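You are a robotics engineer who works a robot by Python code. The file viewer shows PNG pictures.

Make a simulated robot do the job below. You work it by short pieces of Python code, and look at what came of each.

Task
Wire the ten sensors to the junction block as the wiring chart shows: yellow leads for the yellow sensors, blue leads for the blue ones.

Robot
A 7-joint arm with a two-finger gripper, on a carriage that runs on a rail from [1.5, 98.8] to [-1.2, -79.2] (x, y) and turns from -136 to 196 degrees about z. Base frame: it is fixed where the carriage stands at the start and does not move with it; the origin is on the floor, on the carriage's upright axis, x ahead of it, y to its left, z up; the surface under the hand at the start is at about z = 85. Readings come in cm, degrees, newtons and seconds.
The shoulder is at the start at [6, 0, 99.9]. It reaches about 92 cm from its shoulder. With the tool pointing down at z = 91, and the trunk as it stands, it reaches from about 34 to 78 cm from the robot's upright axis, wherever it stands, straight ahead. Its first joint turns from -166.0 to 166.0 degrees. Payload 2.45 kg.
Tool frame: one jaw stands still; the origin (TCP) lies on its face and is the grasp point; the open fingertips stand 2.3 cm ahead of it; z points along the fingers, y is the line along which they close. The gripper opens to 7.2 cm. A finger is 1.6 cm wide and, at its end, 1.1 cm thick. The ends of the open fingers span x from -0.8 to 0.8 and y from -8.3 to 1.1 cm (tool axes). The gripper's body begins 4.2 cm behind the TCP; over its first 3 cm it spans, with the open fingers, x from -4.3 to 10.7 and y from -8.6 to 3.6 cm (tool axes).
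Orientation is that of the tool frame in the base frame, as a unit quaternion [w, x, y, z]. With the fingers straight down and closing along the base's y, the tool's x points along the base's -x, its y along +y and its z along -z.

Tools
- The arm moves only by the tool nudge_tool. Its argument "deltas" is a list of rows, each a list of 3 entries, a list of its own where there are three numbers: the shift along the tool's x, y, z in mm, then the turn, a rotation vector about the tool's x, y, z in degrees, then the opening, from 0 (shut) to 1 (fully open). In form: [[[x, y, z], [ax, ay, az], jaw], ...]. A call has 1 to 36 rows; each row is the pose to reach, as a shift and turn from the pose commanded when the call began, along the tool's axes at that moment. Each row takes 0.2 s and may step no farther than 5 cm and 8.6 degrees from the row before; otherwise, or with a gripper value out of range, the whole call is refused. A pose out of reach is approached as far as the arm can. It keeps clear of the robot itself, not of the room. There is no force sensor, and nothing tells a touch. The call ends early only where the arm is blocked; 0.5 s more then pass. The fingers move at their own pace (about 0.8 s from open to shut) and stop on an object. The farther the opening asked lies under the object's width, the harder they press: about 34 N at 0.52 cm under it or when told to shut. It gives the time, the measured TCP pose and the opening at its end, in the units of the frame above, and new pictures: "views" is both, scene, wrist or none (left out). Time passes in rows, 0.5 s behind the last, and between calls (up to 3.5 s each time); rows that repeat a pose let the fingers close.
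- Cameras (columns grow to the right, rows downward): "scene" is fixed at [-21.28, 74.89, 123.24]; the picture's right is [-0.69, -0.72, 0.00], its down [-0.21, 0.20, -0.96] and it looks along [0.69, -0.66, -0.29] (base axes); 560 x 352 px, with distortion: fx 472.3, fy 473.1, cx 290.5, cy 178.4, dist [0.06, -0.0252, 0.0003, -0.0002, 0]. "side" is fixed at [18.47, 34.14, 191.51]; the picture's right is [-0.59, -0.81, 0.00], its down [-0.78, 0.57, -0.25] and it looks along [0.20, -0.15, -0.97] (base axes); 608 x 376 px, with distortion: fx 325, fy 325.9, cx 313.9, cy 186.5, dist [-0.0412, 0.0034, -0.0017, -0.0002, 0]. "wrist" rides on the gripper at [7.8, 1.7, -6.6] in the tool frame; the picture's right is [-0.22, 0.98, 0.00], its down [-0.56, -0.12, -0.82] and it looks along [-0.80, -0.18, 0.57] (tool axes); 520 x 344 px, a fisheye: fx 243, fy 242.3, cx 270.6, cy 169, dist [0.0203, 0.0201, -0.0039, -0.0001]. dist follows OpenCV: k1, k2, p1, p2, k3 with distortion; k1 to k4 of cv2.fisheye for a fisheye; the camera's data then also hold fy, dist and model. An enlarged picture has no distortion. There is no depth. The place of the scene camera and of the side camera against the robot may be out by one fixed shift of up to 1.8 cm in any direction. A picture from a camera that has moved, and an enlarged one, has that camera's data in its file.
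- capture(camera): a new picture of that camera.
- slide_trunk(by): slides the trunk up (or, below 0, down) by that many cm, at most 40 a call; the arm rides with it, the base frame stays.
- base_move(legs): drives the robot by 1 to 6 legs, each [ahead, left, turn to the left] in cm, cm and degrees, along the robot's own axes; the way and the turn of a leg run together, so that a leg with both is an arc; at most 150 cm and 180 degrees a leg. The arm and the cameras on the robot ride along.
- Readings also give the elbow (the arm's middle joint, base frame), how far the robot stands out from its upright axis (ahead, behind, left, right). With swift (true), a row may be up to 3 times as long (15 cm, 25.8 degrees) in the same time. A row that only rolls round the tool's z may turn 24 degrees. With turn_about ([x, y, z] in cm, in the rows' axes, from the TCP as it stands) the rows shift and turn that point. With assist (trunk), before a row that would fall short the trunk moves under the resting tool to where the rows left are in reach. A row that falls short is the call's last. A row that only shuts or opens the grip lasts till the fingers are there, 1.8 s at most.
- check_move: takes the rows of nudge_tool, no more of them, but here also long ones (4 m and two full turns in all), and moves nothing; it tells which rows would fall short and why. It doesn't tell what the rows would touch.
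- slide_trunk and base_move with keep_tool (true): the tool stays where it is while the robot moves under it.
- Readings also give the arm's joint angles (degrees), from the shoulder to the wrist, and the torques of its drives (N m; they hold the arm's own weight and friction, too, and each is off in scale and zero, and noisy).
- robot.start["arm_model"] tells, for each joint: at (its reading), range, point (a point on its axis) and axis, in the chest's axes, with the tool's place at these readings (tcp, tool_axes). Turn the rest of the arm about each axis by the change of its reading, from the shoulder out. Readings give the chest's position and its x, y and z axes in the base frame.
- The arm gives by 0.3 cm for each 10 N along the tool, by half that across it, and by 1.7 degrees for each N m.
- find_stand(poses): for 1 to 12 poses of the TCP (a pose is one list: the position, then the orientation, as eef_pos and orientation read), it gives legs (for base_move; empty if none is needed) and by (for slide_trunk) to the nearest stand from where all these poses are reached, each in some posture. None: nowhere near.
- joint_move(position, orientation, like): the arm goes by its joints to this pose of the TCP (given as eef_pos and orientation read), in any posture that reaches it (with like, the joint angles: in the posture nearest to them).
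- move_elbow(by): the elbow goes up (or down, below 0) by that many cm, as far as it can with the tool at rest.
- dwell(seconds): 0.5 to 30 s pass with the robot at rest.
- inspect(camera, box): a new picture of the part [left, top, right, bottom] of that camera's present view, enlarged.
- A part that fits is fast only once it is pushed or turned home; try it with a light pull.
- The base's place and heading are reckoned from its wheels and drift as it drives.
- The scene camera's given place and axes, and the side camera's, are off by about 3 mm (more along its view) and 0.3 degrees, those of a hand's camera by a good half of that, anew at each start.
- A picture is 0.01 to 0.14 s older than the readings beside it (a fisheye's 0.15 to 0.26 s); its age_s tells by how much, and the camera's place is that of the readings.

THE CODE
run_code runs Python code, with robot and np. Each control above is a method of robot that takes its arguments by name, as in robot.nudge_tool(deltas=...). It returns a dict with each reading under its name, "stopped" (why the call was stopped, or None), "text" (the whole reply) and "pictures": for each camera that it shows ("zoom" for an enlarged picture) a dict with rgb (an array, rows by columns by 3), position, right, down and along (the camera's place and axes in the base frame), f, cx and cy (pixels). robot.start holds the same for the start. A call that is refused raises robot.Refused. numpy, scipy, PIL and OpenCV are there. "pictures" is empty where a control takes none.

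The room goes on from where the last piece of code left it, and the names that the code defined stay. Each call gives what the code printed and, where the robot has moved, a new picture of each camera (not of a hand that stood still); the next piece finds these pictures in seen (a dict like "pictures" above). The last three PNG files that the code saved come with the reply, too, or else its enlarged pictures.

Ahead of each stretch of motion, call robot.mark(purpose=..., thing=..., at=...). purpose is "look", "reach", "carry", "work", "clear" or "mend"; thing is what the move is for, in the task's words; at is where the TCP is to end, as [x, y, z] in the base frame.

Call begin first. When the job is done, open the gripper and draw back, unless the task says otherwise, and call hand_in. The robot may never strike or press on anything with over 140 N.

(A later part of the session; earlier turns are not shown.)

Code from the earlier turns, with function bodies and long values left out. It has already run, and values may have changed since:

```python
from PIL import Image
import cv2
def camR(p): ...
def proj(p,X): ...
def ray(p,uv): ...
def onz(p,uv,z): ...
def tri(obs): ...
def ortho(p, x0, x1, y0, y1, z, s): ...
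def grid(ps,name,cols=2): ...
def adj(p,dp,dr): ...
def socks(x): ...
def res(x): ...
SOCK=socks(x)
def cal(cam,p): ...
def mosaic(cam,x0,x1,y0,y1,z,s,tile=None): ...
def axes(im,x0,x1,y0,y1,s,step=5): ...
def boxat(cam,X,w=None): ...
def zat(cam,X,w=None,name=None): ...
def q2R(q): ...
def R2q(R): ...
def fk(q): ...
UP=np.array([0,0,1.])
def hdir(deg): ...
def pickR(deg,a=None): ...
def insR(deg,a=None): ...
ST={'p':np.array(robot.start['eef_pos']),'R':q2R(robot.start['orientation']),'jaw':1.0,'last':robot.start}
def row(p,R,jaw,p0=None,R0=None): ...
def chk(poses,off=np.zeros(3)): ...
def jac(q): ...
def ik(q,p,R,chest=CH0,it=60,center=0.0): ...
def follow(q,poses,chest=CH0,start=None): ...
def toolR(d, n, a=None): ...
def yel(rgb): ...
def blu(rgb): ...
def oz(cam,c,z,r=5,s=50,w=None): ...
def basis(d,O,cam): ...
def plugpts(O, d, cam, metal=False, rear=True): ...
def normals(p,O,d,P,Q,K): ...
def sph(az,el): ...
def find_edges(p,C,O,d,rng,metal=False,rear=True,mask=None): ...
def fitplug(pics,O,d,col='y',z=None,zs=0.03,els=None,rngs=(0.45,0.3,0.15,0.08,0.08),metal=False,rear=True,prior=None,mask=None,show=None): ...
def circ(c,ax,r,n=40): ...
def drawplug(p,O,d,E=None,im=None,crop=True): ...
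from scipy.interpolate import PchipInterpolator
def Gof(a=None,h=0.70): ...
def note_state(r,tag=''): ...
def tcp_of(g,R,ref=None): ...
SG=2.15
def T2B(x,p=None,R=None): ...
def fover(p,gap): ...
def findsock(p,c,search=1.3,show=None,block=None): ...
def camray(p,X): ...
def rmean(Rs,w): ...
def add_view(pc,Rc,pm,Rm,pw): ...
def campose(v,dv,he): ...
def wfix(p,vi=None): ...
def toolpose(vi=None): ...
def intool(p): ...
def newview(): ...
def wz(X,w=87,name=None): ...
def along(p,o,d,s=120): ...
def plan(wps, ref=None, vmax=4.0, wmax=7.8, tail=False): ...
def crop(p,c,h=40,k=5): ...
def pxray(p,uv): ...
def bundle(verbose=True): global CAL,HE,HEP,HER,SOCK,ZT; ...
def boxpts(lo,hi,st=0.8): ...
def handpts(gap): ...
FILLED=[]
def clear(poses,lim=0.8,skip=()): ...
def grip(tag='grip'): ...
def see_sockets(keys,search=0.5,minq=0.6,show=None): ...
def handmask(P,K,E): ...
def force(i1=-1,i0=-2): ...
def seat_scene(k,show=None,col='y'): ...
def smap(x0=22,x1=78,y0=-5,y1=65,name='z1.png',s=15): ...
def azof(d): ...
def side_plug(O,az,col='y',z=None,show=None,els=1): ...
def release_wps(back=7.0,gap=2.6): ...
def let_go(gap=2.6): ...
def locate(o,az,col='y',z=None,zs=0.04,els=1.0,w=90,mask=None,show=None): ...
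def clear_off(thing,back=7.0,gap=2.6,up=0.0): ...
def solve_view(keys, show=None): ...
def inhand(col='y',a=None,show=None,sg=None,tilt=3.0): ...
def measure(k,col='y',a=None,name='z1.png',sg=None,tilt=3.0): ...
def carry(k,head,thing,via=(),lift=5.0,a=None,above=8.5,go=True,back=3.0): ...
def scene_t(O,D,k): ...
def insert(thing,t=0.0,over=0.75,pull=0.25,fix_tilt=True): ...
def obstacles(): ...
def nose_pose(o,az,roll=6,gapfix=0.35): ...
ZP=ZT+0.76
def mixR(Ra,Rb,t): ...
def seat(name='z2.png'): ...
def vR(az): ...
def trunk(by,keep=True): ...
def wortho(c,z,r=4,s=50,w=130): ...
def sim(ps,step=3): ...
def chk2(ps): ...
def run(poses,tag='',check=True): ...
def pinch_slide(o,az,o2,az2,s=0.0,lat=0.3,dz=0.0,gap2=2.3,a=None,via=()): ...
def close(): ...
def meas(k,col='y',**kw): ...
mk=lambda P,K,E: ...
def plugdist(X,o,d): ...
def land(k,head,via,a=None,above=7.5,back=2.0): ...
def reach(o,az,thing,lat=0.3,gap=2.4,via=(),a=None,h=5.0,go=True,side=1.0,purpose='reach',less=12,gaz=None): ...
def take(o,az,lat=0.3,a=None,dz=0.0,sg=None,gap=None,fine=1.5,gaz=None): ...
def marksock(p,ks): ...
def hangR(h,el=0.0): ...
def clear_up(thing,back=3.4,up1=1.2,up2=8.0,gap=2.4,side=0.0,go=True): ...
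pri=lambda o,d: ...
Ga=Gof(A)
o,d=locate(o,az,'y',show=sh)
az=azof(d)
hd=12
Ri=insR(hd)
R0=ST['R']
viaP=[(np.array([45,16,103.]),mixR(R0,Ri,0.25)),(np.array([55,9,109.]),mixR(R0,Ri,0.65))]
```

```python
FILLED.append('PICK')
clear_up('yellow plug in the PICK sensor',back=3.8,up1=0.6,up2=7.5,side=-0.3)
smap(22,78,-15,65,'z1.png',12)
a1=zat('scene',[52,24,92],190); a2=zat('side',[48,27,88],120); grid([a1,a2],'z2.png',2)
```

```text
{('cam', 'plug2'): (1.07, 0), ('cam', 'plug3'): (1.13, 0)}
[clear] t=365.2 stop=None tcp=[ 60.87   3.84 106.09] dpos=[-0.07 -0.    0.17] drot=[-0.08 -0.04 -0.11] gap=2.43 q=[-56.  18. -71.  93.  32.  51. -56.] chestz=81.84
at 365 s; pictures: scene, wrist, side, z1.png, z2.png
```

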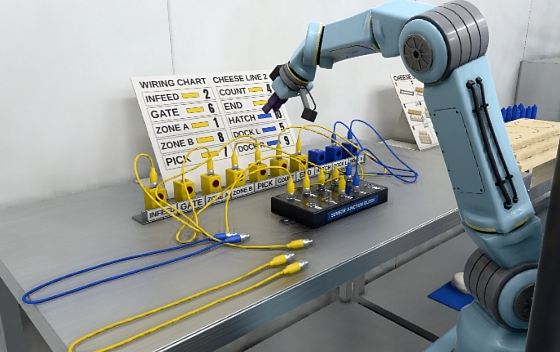

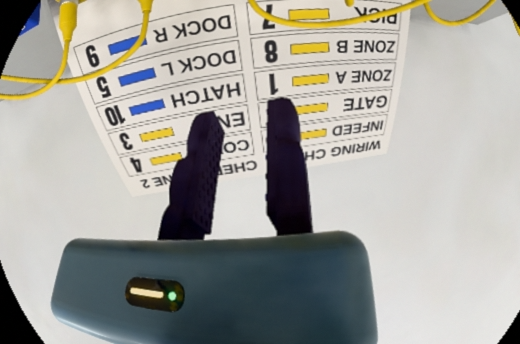

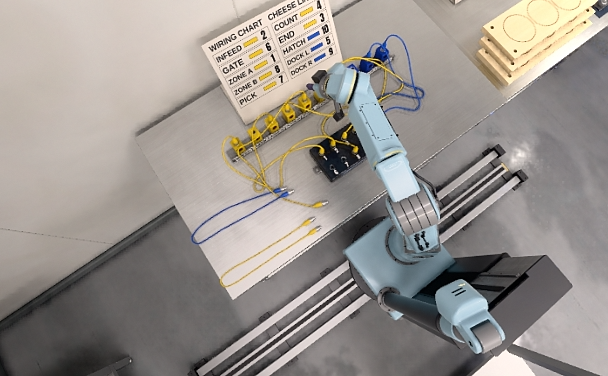

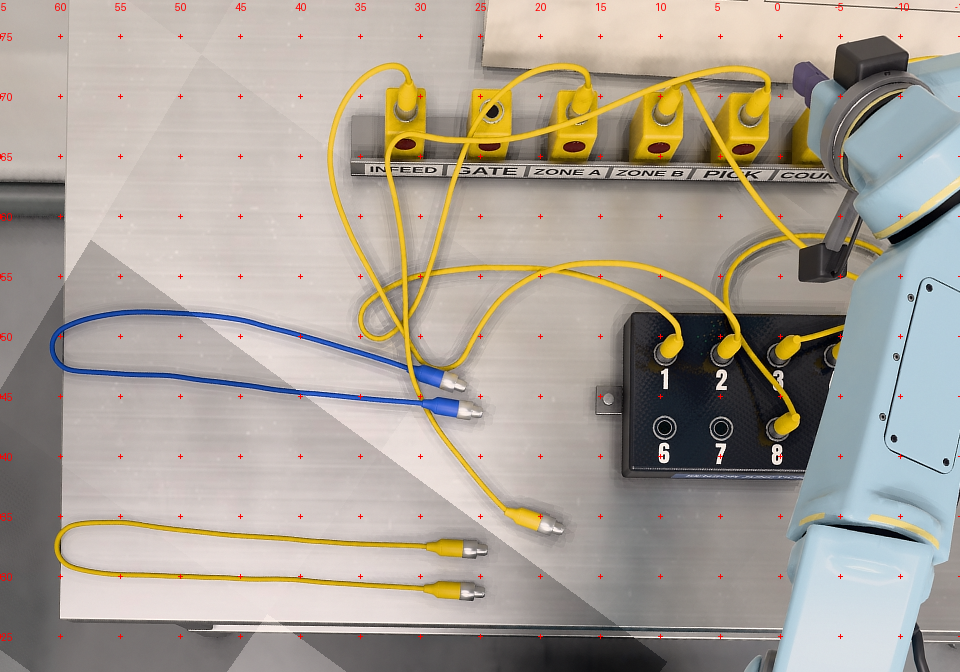

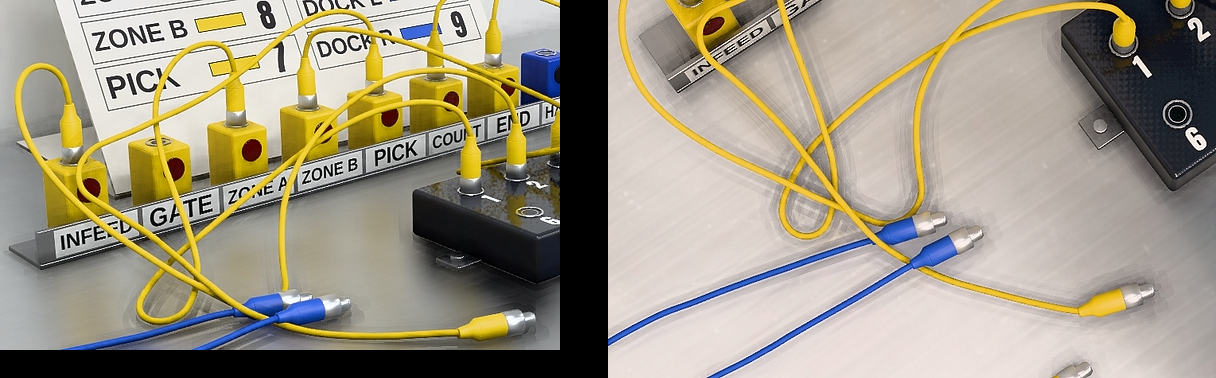

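```python
sh=[]
def two_view(O,az,col,show,els=6,zs=0.3,z=None):
    O=np.array(O,float); c=O-1.8*hdir(az); p1=zat('side',c); p2=zat('scene',c,60)
    o,d,qq=fitplug([p1,p2],O,hdir(az),col=col,z=O[2] if z is None else z,zs=zs,els=els,rngs=(0.6,0.45,0.3,0.15,0.08),show=show); print(o,round(azof(d),1),'el',round(float(np.degrees(np.arcsin(d[2]))),1),qq); return o,d
ob,db=two_view([44,25.8,ZP],-94,'b',sh); oa,da=side_plug([45.9,27.1],-108,'b',show=sh)
grid(sh,'z1.png',3)
im=mosaic('side',39,53,20,36,ZP,45); axes(im,39,53,20,36,45,1).save('z2.png')
```

```text
[43.82 25.76 85.73] -97.3 el -3.6 (98, 0.23)
side [46.02 27.09 85.75] -108.6 (46, 0.03)
at 365 s; pictures: z1.png, z2.png
```

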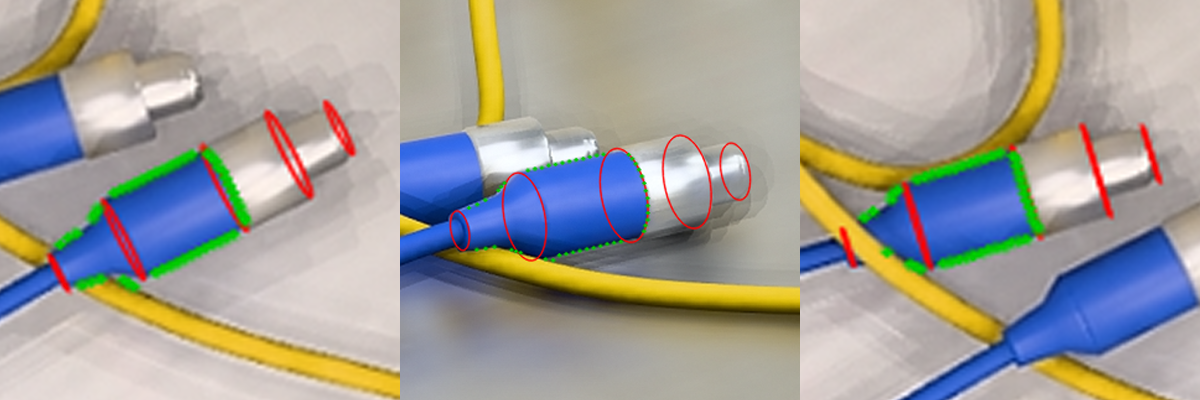

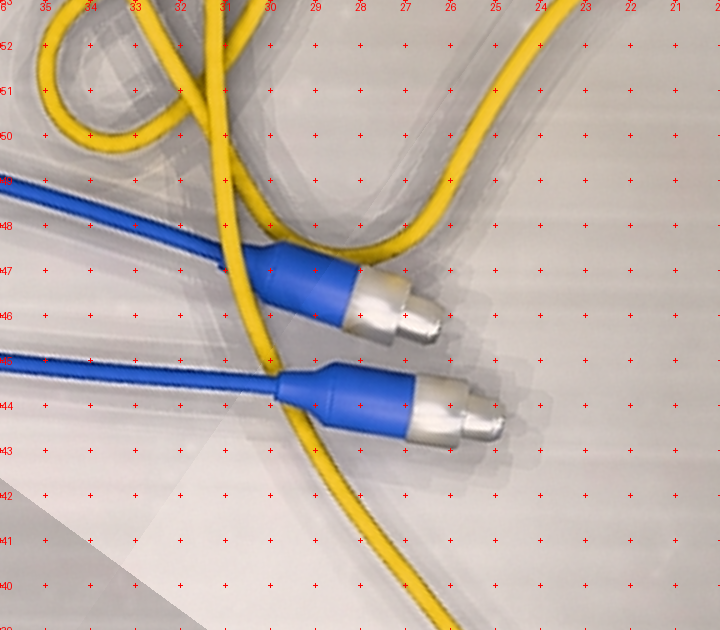

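```python
o,az=ob.copy(),azof(db); o[2]=ZP
via=[(np.array([50,15,108.]),mixR(ST['R'],pickR(az,33),0.45)),(np.array([43.5,23,101.]),mixR(ST['R'],pickR(az,33),0.85))]
oq=o+(SG+0.2)*hdir(az)
ps=reach(oq,az,'blue lead for HATCH',lat=0.3,gap=2.1,via=via,go=False,side=0.3); chk2(ps); sim(ps,4)
reach(oq,az,'blue lead for HATCH',lat=0.3,gap=2.1,via=via,side=0.3)
sh=[]; o,d=locate(ob,az,'b',els=5,zs=0.08,z=85.84,show=sh); az=azof(d)
grid(sh+[cv2.resize(wortho([44.5,27],ZP),(400,400))],'z1.png',2)
```

```text
rows 18 way {} grasp {}
every row is in reach
[ 54.  11. 108.] [-75.  15. -78.  86.  -1.  76. -56.] 0.0
[ 48.  17. 107.] [-80.  18. -72.  78. -24. 104. -75.] 0.0
[ 43.  23. 101.] [-80.  27. -63.  80. -38. 118. -94.] 0.0
[43. 26. 91.] [ -79.   41.  -57.   84.  -43.  118. -100.] 0.0
[43. 26. 90.] [-79.  42. -57.  84. -43. 116. -99.] 0.0
[43. 26. 90.] [-79.  42. -57.  84. -43. 116. -99.] 0.0
rows 18 way {} grasp {}
[reach] t=368.9 stop=None tcp=[42.65 26.73 92.28] dpos=[ 0.04 -0.06  0.04] drot=[0.01 0.   0.05] gap=2.1 q=[ -79.   41.  -58.   84.  -44.  118. -100.] chestz=81.84
wrist [43.73 25.62 85.74] -98.8 el -2.7 (28, 0.13) moved [-0.09 -0.14  0.01]
at 369 s; pictures: scene, wrist, side, z1.png
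```

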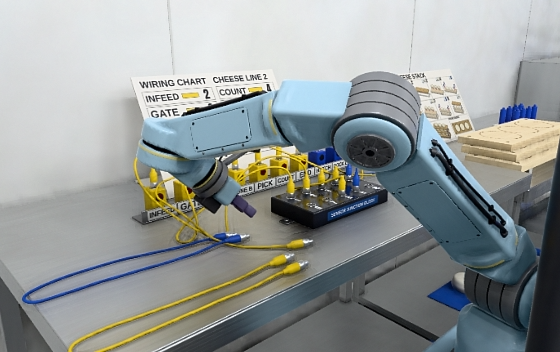

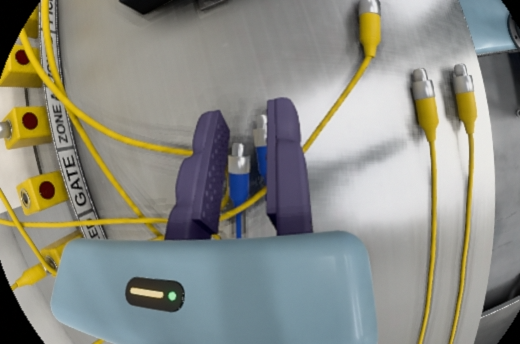

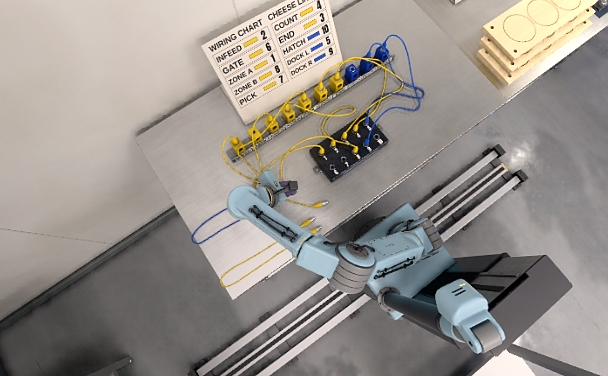

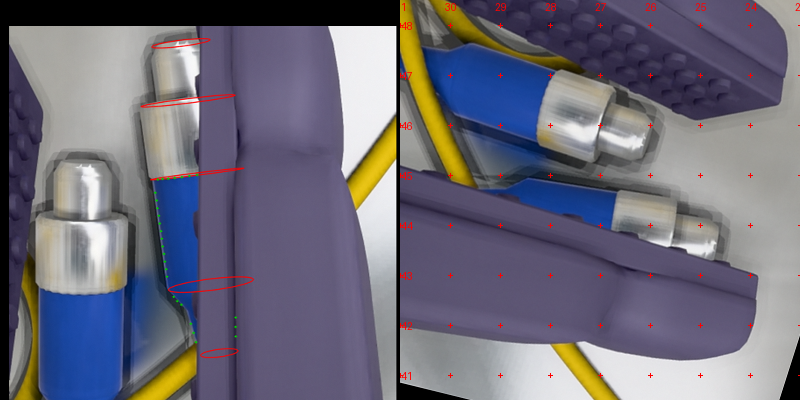

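```python
o=np.array([43.77,25.65,ZP]); az=-98.0
o2=np.array([42.8,21.5,ZP])
pinch_slide(o,az,o2,az,s=-0.25,lat=0.3)
o,d=locate(o2,az,'b',els=3); az2=azof(d)
R=ST['R']; g=ST['p']+R@Ga; print('G to collar along',(o-g)@hdir(az),'lateral',(o-SG*d-g)@R[:,1])
```

```text
pinch {}
[pinch] t=371.0 stop=None tcp=[42.9  26.51 87.34] dpos=[ 0.04 -0.09  0.1 ] drot=[ 0.06  0.03 -0.18] gap=1.33 q=[-78.  45. -57.  88. -37. 110. -94.] chestz=81.76
slide {}
[slide] t=373.0 stop=None tcp=[42.1  24.84 87.34] dpos=[-0.03  0.    0.1 ] drot=[ 0.06  0.03 -0.18] gap=2.34 q=[-80.  43. -58.  92. -36. 106. -93.] chestz=81.75
wrist [42.86 22.14 85.78] -100.6 el -2.0 (22, 0.28) moved [0.06 0.64 0.03]
G to collar along 1.5110847028177368 lateral -0.4712351684877284
at 373 s; pictures: scene, wrist, side, z1.png
```

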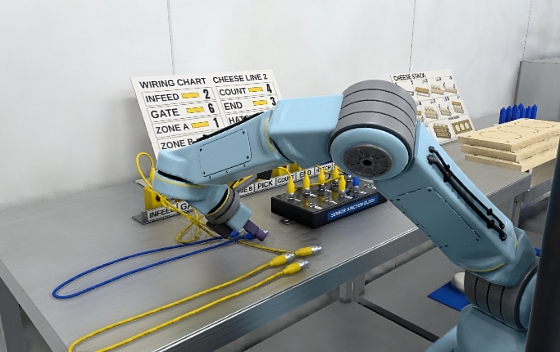

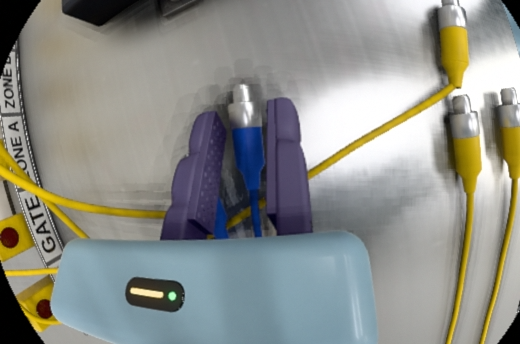

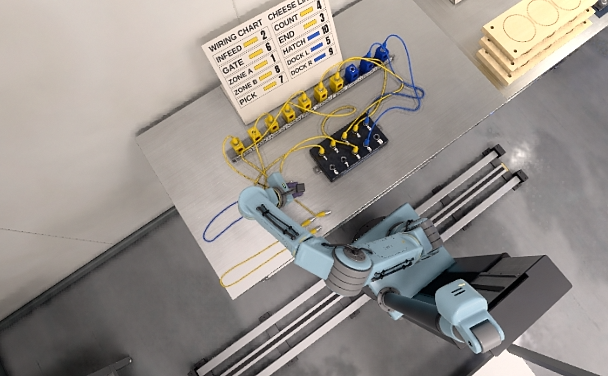

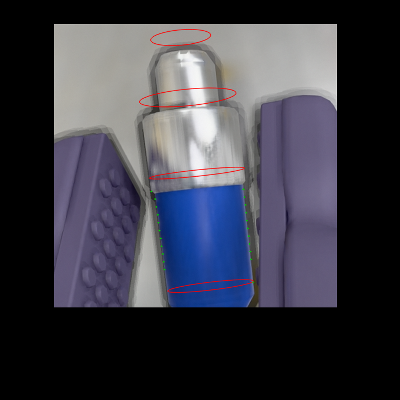

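```python
sh=[]; o,d=locate(o-0.22*d,az2+1.5,'b',els=3,w=110,show=sh); grid(sh,'z1.png',1)
R=ST['R']; g=ST['p']+R@Ga; al=(o-g)@hdir(az); lt=(o-SG*d-g)@R[:,1]; print('along',al,'lateral',lt)
assert 0.9<al<1.6
pe=ST['p']-hdir(az)*(SG-al)+R[:,1]*(lt+0.25)
run([(0.5*(pe+ST['p'])+[0,0,0.05],R,ST['jaw']),(pe,R,ST['jaw']),(pe,R,0.0)],'take',check=False)
newview(); sh=[]; inhand('b',None,sh); grid(sh,'z2.png',1)
```

```text
wrist [42.89 22.38 85.83] -101.2 el -0.9 (49, 0.21) moved [-0.01  0.03  0.04]
along 1.2658753123303277 lateral -0.4881489236607366
[take] t=374.5 stop=None tcp=[42.32 25.74 87.44] dpos=[-0.17  0.06  0.2 ] drot=[ 0.16  0.07 -0.28] gap=1.33 q=[-79.  44. -57.  90. -37. 108. -93.] chestz=81.75
 in hand: s 2.44 n -0.029 y -0.639 tilt n,y [-0.46  0.01] (48, 0.11)
at 375 s; pictures: scene, wrist, side, z1.png, z2.png
```

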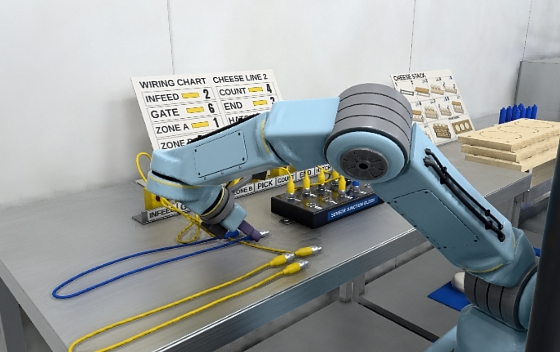

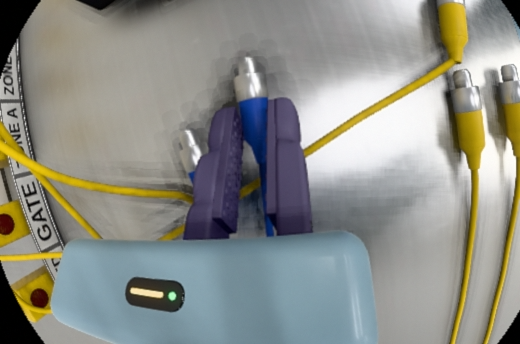

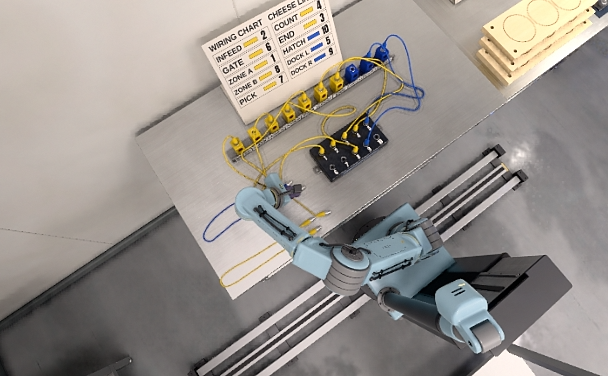

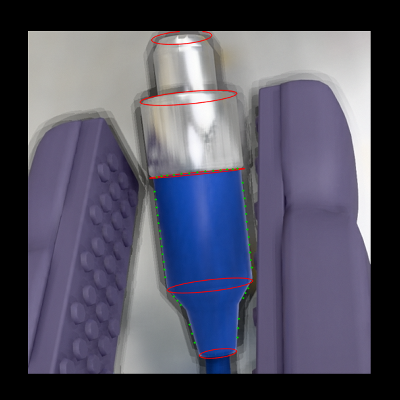

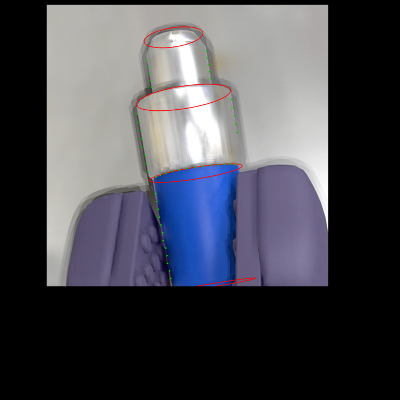

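```python
pS=zat('scene',[56,-20,94],130); pD=zat('side',[54,-22,92],130)
def big(p,s=2):
    im=cv2.resize(p['rgb'],None,fx=s,fy=s,interpolation=cv2.INTER_CUBIC); return im
print(pS['rgb'].shape,pD['rgb'].shape)
Image.fromarray(big(pS)).save('z1.png'); Image.fromarray(big(pD)).save('z2.png')
print(SOCK['HATCH'],SOCK[10])
```

```text
(350, 560, 3) (378, 608, 3)
[ 65.54 -16.2   91.23] [41.47 -8.05 88.64]
at 375 s; pictures: z1.png, z2.png
```

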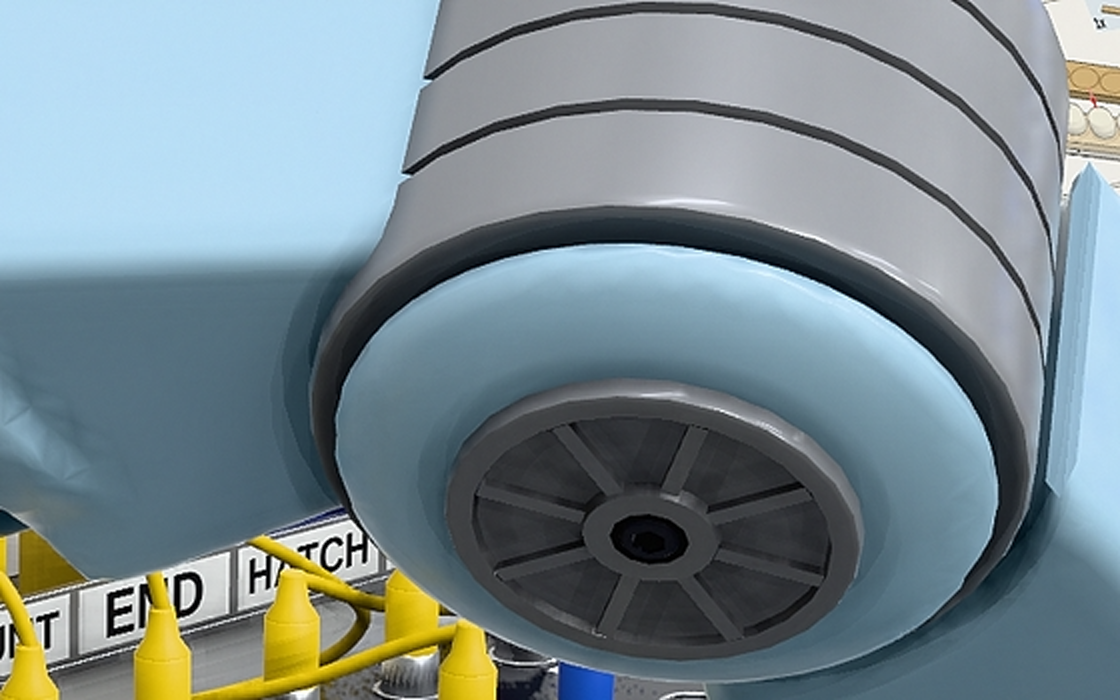

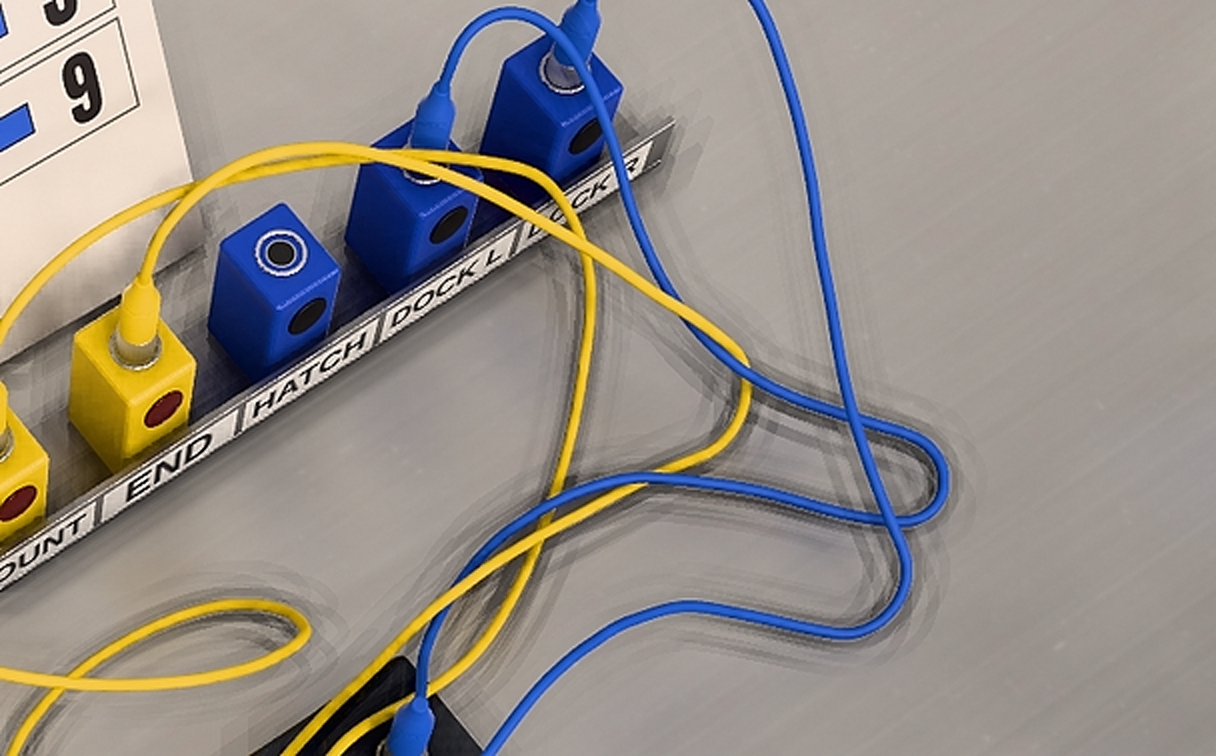

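```python
g=ST['p']+ST['R']@Ga; R0=ST['R']; RH=hangR(36,30); Rm=hangR(-25,-22)
wps=[(g+[0,-0.3,5],R0,None,2.5),(np.array([43,24.5,106]),mixR(R0,Rm,0.35)),(np.array([43.5,28,124]),Rm),(np.array([44.5,34,142]),hangR(15,10)),(np.array([44.5,36,151]),RH,None,2.5),(np.array([41,32,158]),hangR(35,33),None,2.0)]
ps=plan(wps,ref=Ga,tail=True); print(len(ps),clear(ps[2:],1.5)); chk2(ps); sim(ps,3)
for p in ps[::3]: print((p[1].T@-UP).round(2))
```

```text
30 {}
every row is in reach
[43. 24. 93.] [-82.  38. -60.  86. -44. 115. -97.] 0.0
[ 43.  24. 105.] [-92.  29. -69.  79. -51. 113. -89.] 0.0
[ 43.  25. 114.] [-104.   24.  -76.   75.  -56.  102.  -72.] 0.0
[ 43.  28. 122.] [-113.   22.  -81.   72.  -61.   88.  -54.] 0.0
[ 44.  30. 131.] [-121.   17.  -83.   70.  -68.   70.  -44.] 0.0
[ 44.  33. 139.] [-121.   11.  -80.   67.  -71.   47.  -39.] 0.0
[ 44.  35. 146.] [-106.   10.  -70.   60.  -64.   20.  -31.] 0.0
[ 44.  36. 153.] [-69.  11. -34.  47. -43.   5. -44.] 0.0
[ 42.  33. 157.] [-54.  11. -13.  36. -35.  15. -65.] 0.01
[ 41.  32. 158.] [-53.  10. -12.  36. -34.  15. -66.] 0.0
[ 41.  32. 158.] [-53.  10. -12.  36. -34.  15. -66.] 0.0
[-0.71  0.    0.71]
[-0.65  0.17  0.74]
[-0.48  0.48  0.73]
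[-0.23  0.77  0.59]
[0.01 0.94 0.35]
[0.05 0.99 0.1 ]
[ 0.01  0.99 -0.16]
[ 0.01  0.91 -0.41]
[-0.    0.85 -0.52]
[-0.    0.84 -0.54]
at 375 s; pictures: scene, wrist, side
```

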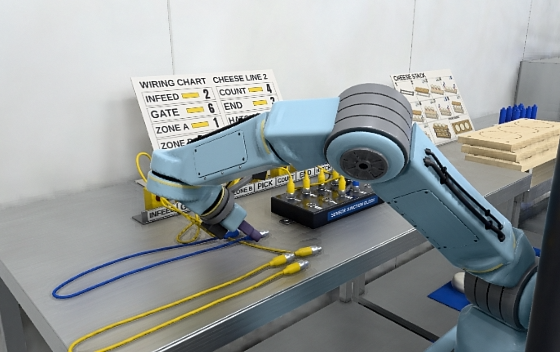

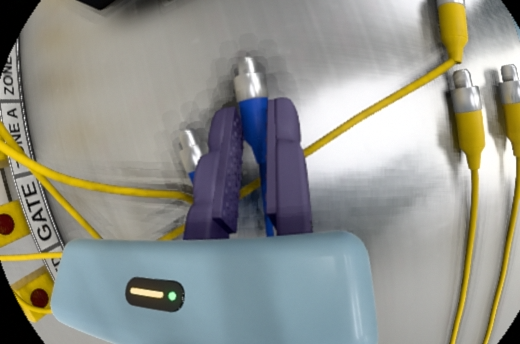

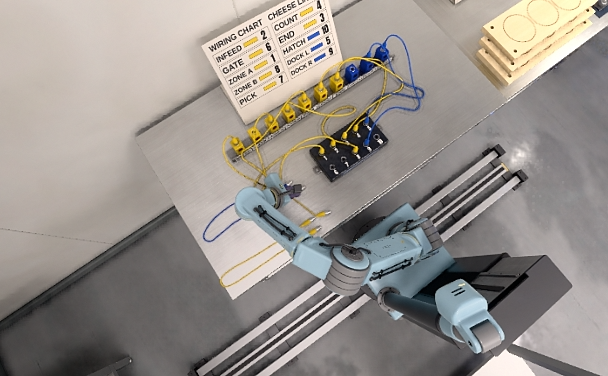

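```python
wps=[(g+[0,-0.3,5],R0,None,2.5),(np.array([43,24.5,106]),mixR(R0,Rm,0.35)),(np.array([43.5,29,124]),Rm),(np.array([44,34.5,141]),hangR(15,10)),(np.array([43.6,35,150]),RH,None,2.5),(np.array([43,34,156.5]),hangR(37,38),None,1.6)]
ps=plan(wps,ref=Ga,tail=True); assert chk2(ps)
robot.mark(purpose='carry',thing='blue lead to the HATCH sensor: lift it clear of the others',at=tcp_of(SOCK['HATCH']+[0,0,SG],insR(10),Ga)); run(ps,'lift')
pS=zat('scene',[56,-20,94],130); Image.fromarray(big(pS)).save('z1.png')
```

```text
every row is in reach
[lift] t=381.2 stop=None tcp=[ 42.27  33.15 154.91] dpos=[-0.14 -0.02  0.1 ] drot=[ 0.01 -0.01 -0.13] gap=1.33 q=[-83.  19. -74.  42. -76. -10.  22.] chestz=81.92
at 382 s; pictures: scene, wrist, side, z1.png
```

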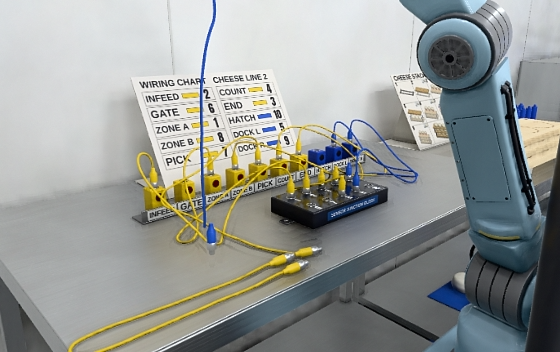

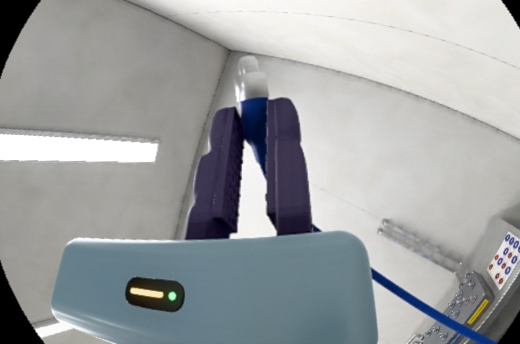

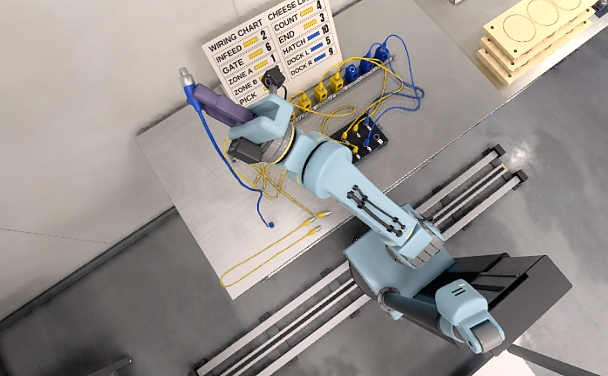

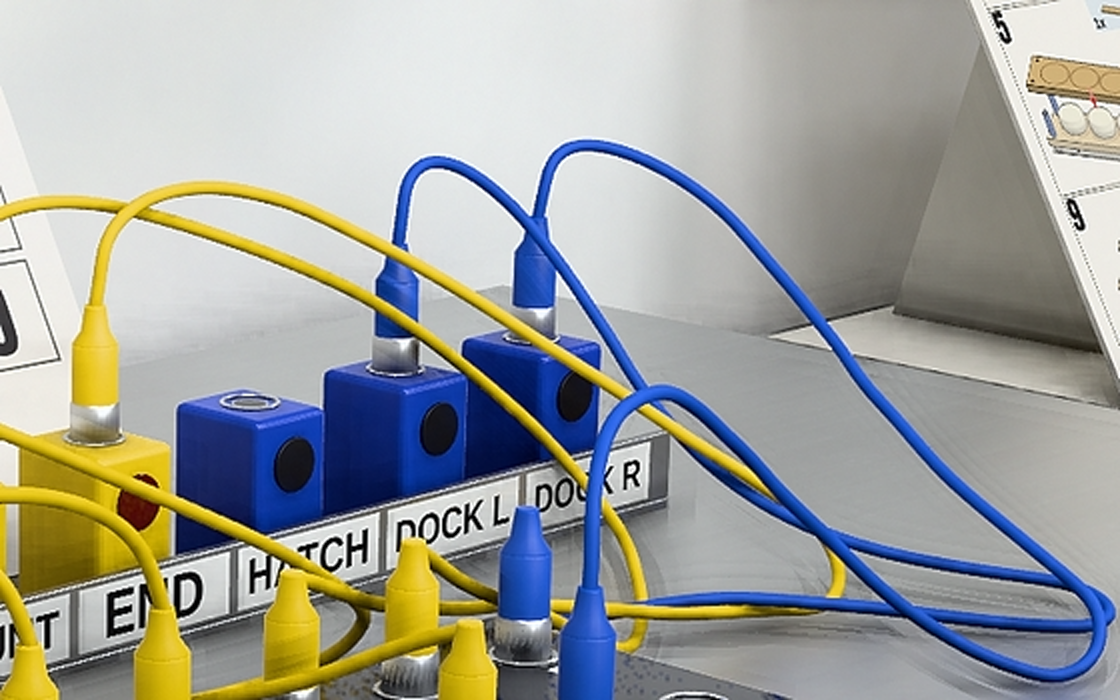

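```python
def curve3(pa,A_,pb,B_):
    B_=np.array(B_,float); t=np.linspace(0,len(B_)-1,300); Bi=PchipInterpolator(np.arange(len(B_)),B_)(t); out=[]
    for a in A_:
        rs=[tri([(pa,np.array(a,float)),(pb,b)]) for b in Bi]; e=np.array([r[1][0] for r in rs]); i=e.argmin(); out.append(np.r_[rs[i][0],e[i]])
    return np.array(out)
h=lambda L_:(np.array(L_,float)+0.5)/2-0.5
ARC={}
ARC['END']=curve3(pS,h([(97,303),(101,260),(115,225),(150,198),(210,186),(280,203),(350,234),(420,271),(500,320),(580,368),(650,412),(720,457)]),pD,h([(144,280),(152,245),(185,200),(240,165),(310,148),(380,155),(450,178),(520,213),(590,248),(660,293),(720,332),(748,380)]))
ARC['COUNT']=curve3(pS,h([(0,215),(70,202),(140,212),(210,234),(280,259),(350,288),(420,332),(490,390),(550,445)]),pD,h([(3,335),(30,285),(90,235),(160,198),(240,175),(320,162),(400,157),(480,160),(545,178),(580,225),(592,300)]))
ARC[9]=curve3(pS,h([(603,440),(630,403),(665,391),(700,404),(750,460),(810,522),(880,590),(960,645)]),pD,h([(440,830),(490,755),(530,700),(590,645),(650,612),(700,606),(770,622),(840,635),(890,610)]))
for k,v in ARC.items(): print(k); print(v.round(1))
L=[]
for i in range(4):
    for c in('scene','side'): L.append(robot.capture(camera=c)['pictures'][c])
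ims=[cv2.resize(p['rgb'][205:275,170:250] if i%2==0 else p['rgb'][185:255,230:310],None,fx=3,fy=3,interpolation=cv2.INTER_CUBIC) for i,p in enumerate(L)]
grid(ims[0::2]+ims[1::2],'z1.png',4)
```

```text
END
[[ 66.3 -10.1  95.3   0. ]
 [ 66.  -10.   96.7   0. ]
 [ 66.  -10.6  97.7   0. ]
 [ 66.  -12.1  98.3   0. ]
 [ 65.6 -14.3  98.4   0. ]
 [ 65.  -16.8  97.7   0. ]
 [ 64.  -19.   96.5   0. ]
 [ 62.7 -20.9  95.3   0. ]
 [ 61.  -22.9  93.6   0. ]
 [ 59.3 -24.9  92.    0. ]
 [ 57.7 -26.5  90.6   0. ]
 [ 56.  -28.1  89.2   0. ]]
COUNT
[[ 66.7  -6.4  98.4   0. ]
 [ 66.6  -9.3  98.5   0. ]
 [ 66.4 -12.1  97.8   0. ]
 [ 66.  -14.8  96.8   0. ]
 [ 65.5 -17.4  95.7   0. ]
 [ 64.9 -20.1  94.5   0. ]
 [ 64.4 -22.9  92.7   0. ]
 [ 63.9 -26.   90.3   0. ]
 [ 63.  -28.2  88.2   0. ]]
9
[[ 43.   -5.6  96.    0. ]
 [ 43.6  -7.4  96.6   0. ]
 [ 44.4 -10.   96.4   0. ]
 [ 44.9 -12.2  95.5   0. ]
 [ 45.6 -15.5  93.2   0. ]
 [ 45.7 -18.7  90.8   0. ]
 [ 45.2 -21.7  88.3   0. ]
 [ 43.9 -24.1  86.4   0. ]]
at 389 s; pictures: z1.png
```

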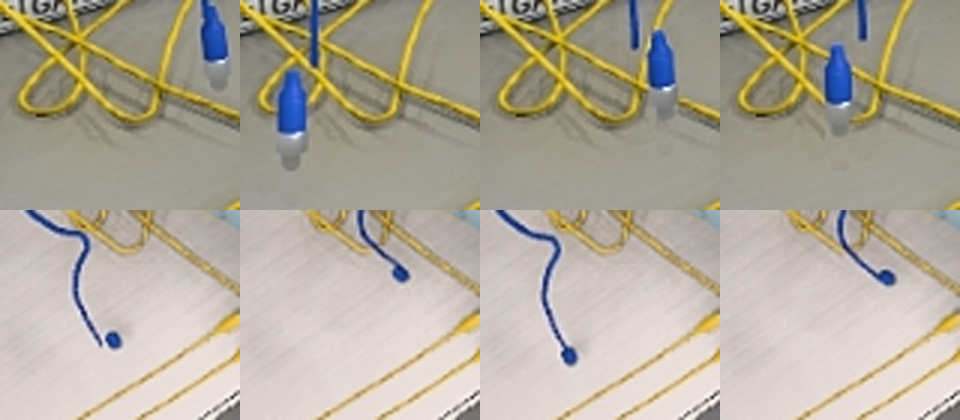

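```python
X,e=tri([(cal('scene',L[0]),[215,248]),(cal('side',L[1]),[266,219])]); G0=ST['p']+ST['R']@Ga; print(X,e,X-G0)
K=np.array([G0,[36.5,19,159],[34.5,0,160],[35,-24,159],[38.5,-45,154.5]]); s_=np.r_[0,np.cumsum(np.linalg.norm(np.diff(K,axis=0),axis=1))]
from scipy.interpolate import CubicSpline
cs=CubicSpline(s_,K,bc_type='natural'); N=28; v=np.minimum(1,np.minimum((np.arange(N)+0.5)/8,(N-np.arange(N)-0.5)/8)); u=np.cumsum(v)/v.sum()*s_[-1]
ps=[]; h0=37
for x in u:
    g=cs(x); f=x/s_[-1]; R=hangR(h0+(-48-h0)*f,38+2*f-10*np.sin(np.pi*f)); ps.append((g-R@Ga,R,0.0))
print(max(np.linalg.norm(ps[i+1][0]-ps[i][0]) for i in range(N-1)))
sv=dict(ST); ST['p'],ST['R'],ST['jaw']=ps[-1]
ps2=plan([(np.array([38.5,-44.5,151]),hangR(-48,38),None,0.9),(np.array([39,-41,147.5]),hangR(-45,30),None,1.8),(np.array([41,-30,138]),hangR(-33,10),None,3.0),(np.array([46,-15,126]),hangR(-15,-12),None,3.4)],ref=Ga); ST.update(sv)
print(len(ps),len(ps2)); chk2(ps+ps2); sim(ps+ps2,4)
```

```text
[39.71 36.49 88.56] [1.2902919204117869, 1.290291920411807] [ -3.29   2.49 -67.94]
4.03730641190511
28 19
every row is in reach
[ 41.  30. 157.] [-98.  15. -86.  47. -96.  -8.  34.] 0.01
[ 37.  19. 159.] [-122.   20. -134.   53. -108.  -23.   62.] 0.01
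[ 35.   3. 160.] [-123.   20. -147.   56. -102.  -38.   64.] 10.39
[ 34. -13. 160.] [ -76.   15. -147.   52.  -74.  -50.   57.] 13.33
[ 36. -29. 158.] [ -66.   -1. -118.   49. -101.  -21.   33.] 0.0
[ 38. -41. 155.] [ -91.  -18. -117.   42. -126.    3.   12.] 0.01
[ 38. -45. 154.] [ -98.  -24. -118.   35. -133.    7.    7.] 0.0
[ 38. -45. 151.] [ -83.  -26.  -96.   50. -153.   16.   14.] 0.0
[ 39. -40. 146.] [ -57.  -17.  -83.   69. -141.   12.   23.] 0.0
[ 41. -31. 139.] [   8.  -12.  -30.   86. -125.   -6.   33.] 0.01
[ 44. -21. 131.] [  29.  -16.   -5.   96. -135.  -20.   53.] 0.0
[ 46. -15. 126.] [  32.  -17.    4.  101. -137.  -26.   61.] 0.0
at 393 s; pictures: scene, wrist, side
```

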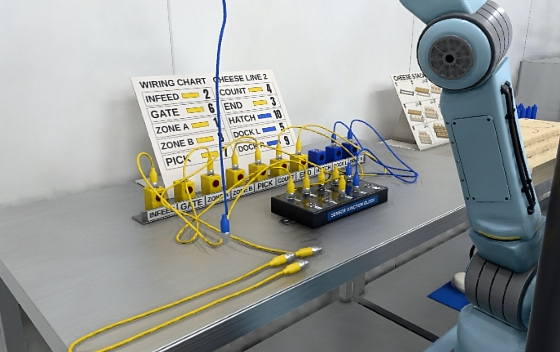

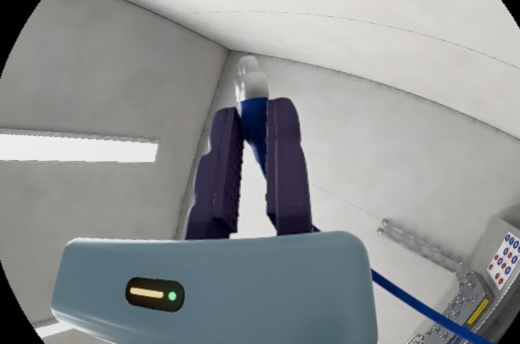

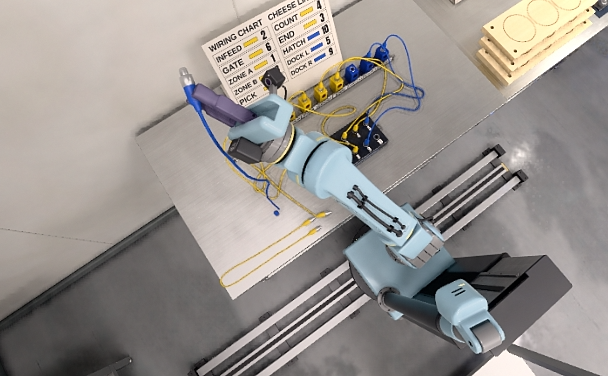

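```python
K=np.array([G0,[36,19,159],[32.5,0,160],[32.5,-25,159],[35,-47,154.8]]); s_=np.r_[0,np.cumsum(np.linalg.norm(np.diff(K,axis=0),axis=1))]
cs=CubicSpline(s_,K,bc_type='natural'); N=28; v=np.minimum(1,np.minimum((np.arange(N)+0.5)/8,(N-np.arange(N)-0.5)/8)); u=np.cumsum(v)/v.sum()*s_[-1]
ps=[]
for x in u:
    g=cs(x); f=x/s_[-1]; R=hangR(37+(-50-37)*f,38+2*f); ps.append((g-R@Ga,R,0.0))
for k,(dy,z) in enumerate([(0,154.0),(0,153.2),(0.1,152.6),(0.2,152.1),(0.4,151.6),(0.7,151.0),(1.2,150.3),(2.0,149.5)]):
    R=hangR(-50,40-k*0.7); ps.append((np.array([35,-47+dy,z])-R@Ga,R,0.0))
assert chk2(ps)
run(ps,'across')
a1=zat('scene',[37,-43,90],80); a2=zat('side',[37,-43,87],80); grid([a1,a2],'z1.png',2)
```

```text
every row is in reach
[across] t=406.2 stop=None tcp=[ 33.83 -44.3  147.86] dpos=[-0.26  0.09 -0.  ] drot=[-0.11  0.08 -0.16] gap=1.33 q=[ -87.  -50.  -42.   60. -155.   45.  -57.] chestz=81.92
at 407 s; pictures: scene, wrist, side, z1.png
```

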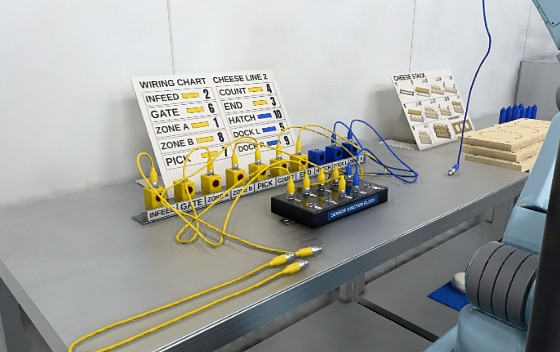

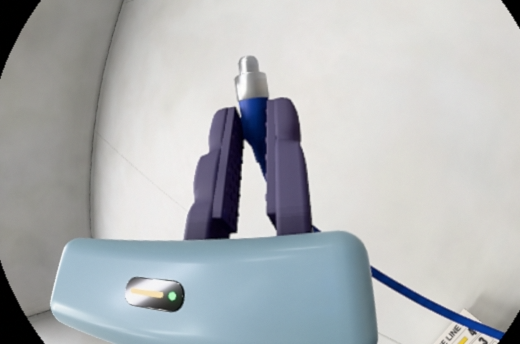

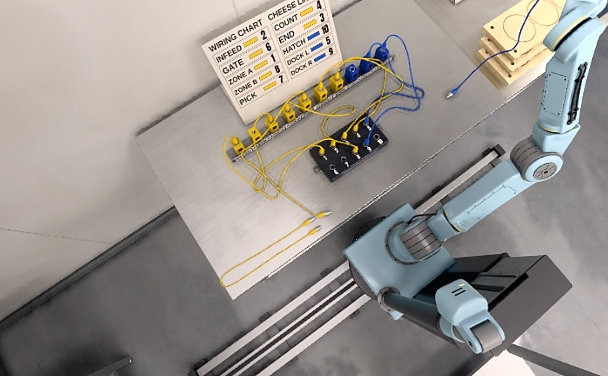

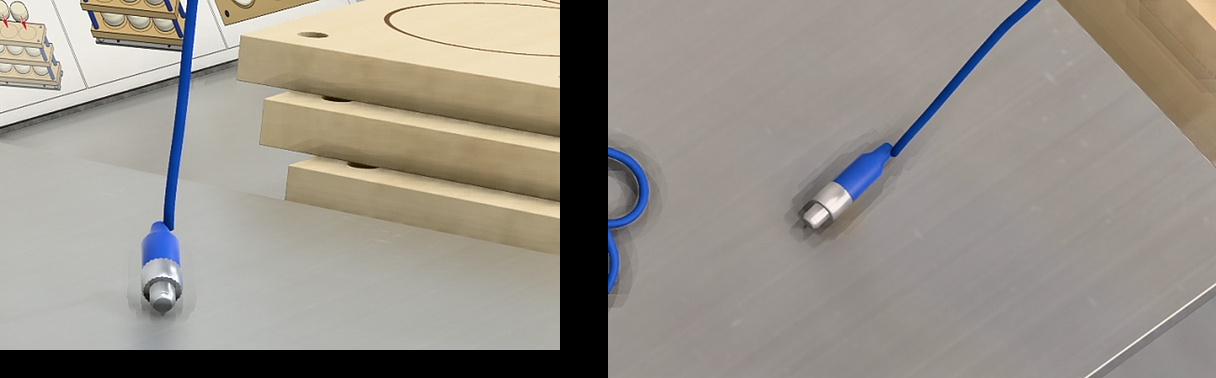

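```python
hd=0; Ri=insR(hd); s0=SOCK['HATCH']
wps=[(np.array([35.3,-40,151.0]),hangR(-46,35),None,2.0),(np.array([36.5,-34,147]),hangR(-40,28),None,2.6),(np.array([41,-22,135]),hangR(-26,5),None,3.2),(np.array([48,-11,122]),hangR(-10,-18),None,3.4),
     (np.array([56,-8.5,111]),mixR(hangR(-5,-25),Ri,0.6),None,3.4),(np.array([61,-13.5,103]),mixR(hangR(-5,-25),Ri,0.95),None,3.0),(np.array([62,-16.0,97.0]),Ri,None,2.0)]
ps=plan(wps,ref=Ga,tail=True); print(len(ps),clear(ps,1.5)); assert chk2(ps)
run(ps,'lay'); newview()
a1=zat('scene',[60,-18,95],110); a2=zat('side',[48,-25,90],150); grid([a1,a2],'z1.png',2)
```

```text
34 {}
every row is in reach
[lay] t=417.5 stop=None tcp=[ 60.46 -15.27  98.22] dpos=[-0.05  0.    0.16] drot=[-0.   -0.03 -0.  ] gap=1.33 q=[-111.  -66.  -66.  100. -116.   86.   16.] chestz=81.98
at 418 s; pictures: scene, wrist, side, z1.png
```

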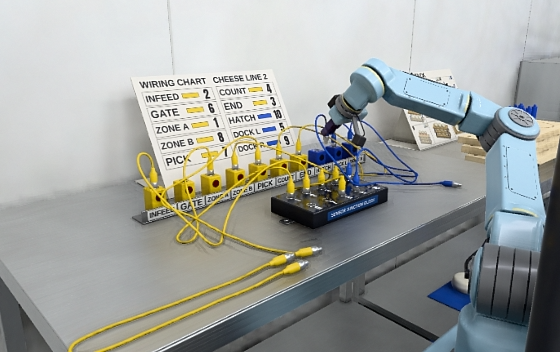

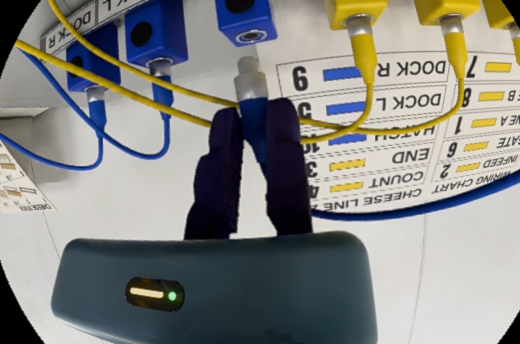

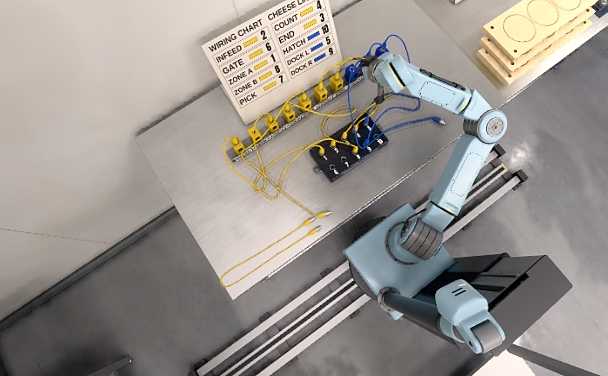

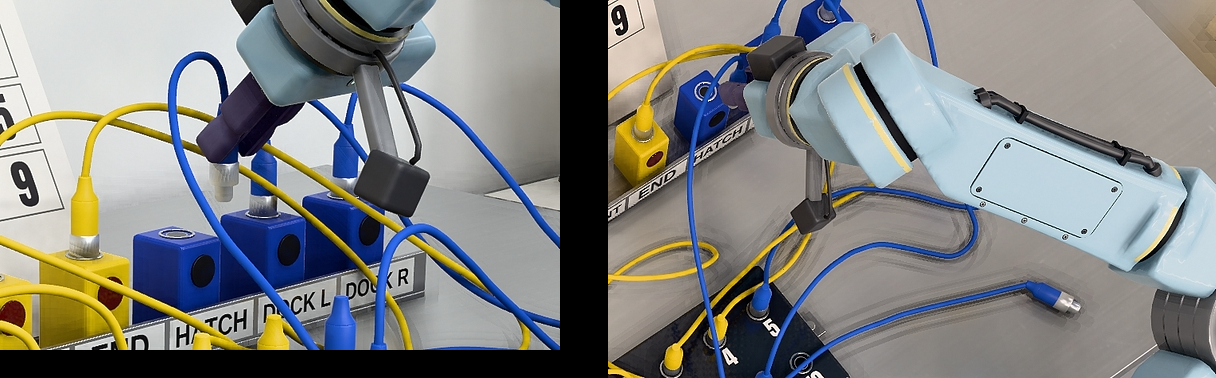

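```python
ps=plan([(np.array([63.2,-16.15,95.6]),Ri,None,1.2),(s0+[0.05,0,4.3],Ri,None,1.0)],ref=Ga,tail=True); print(clear(ps,1.2))
run(ps,'in'); newview(); meas('HATCH','b',sg=2.44)
```

```text
{}
[in] t=419.2 stop=None tcp=[ 64.07 -15.32  96.73] dpos=[-0.03  0.15  0.14] drot=[ 0.   -0.03  0.  ] gap=1.33 q=[-116.  -68.  -69.   95. -117.   85.   15.] chestz=81.98
 sock HATCH [0.07 0.08 0.  ] 0.526 1.0 used
 view dv [-0.03 -0.08 -0.01 -0.02  0.01 -0.01] true-cmd [ 0.01 -0.03  0.06] res 1.2
 in hand: s 2.45 n -0.012 y -0.641 tilt n,y [ 0.61 -0.19] (47, 0.07)
 collar-socket [0.07 0.05 1.91] tip [0.08 0.04 1.01] axis [0.011, -0.004, -1.0]
 scene t 0.24 14.1 6.4
at 419 s; pictures: scene, wrist, side, z1.png
```

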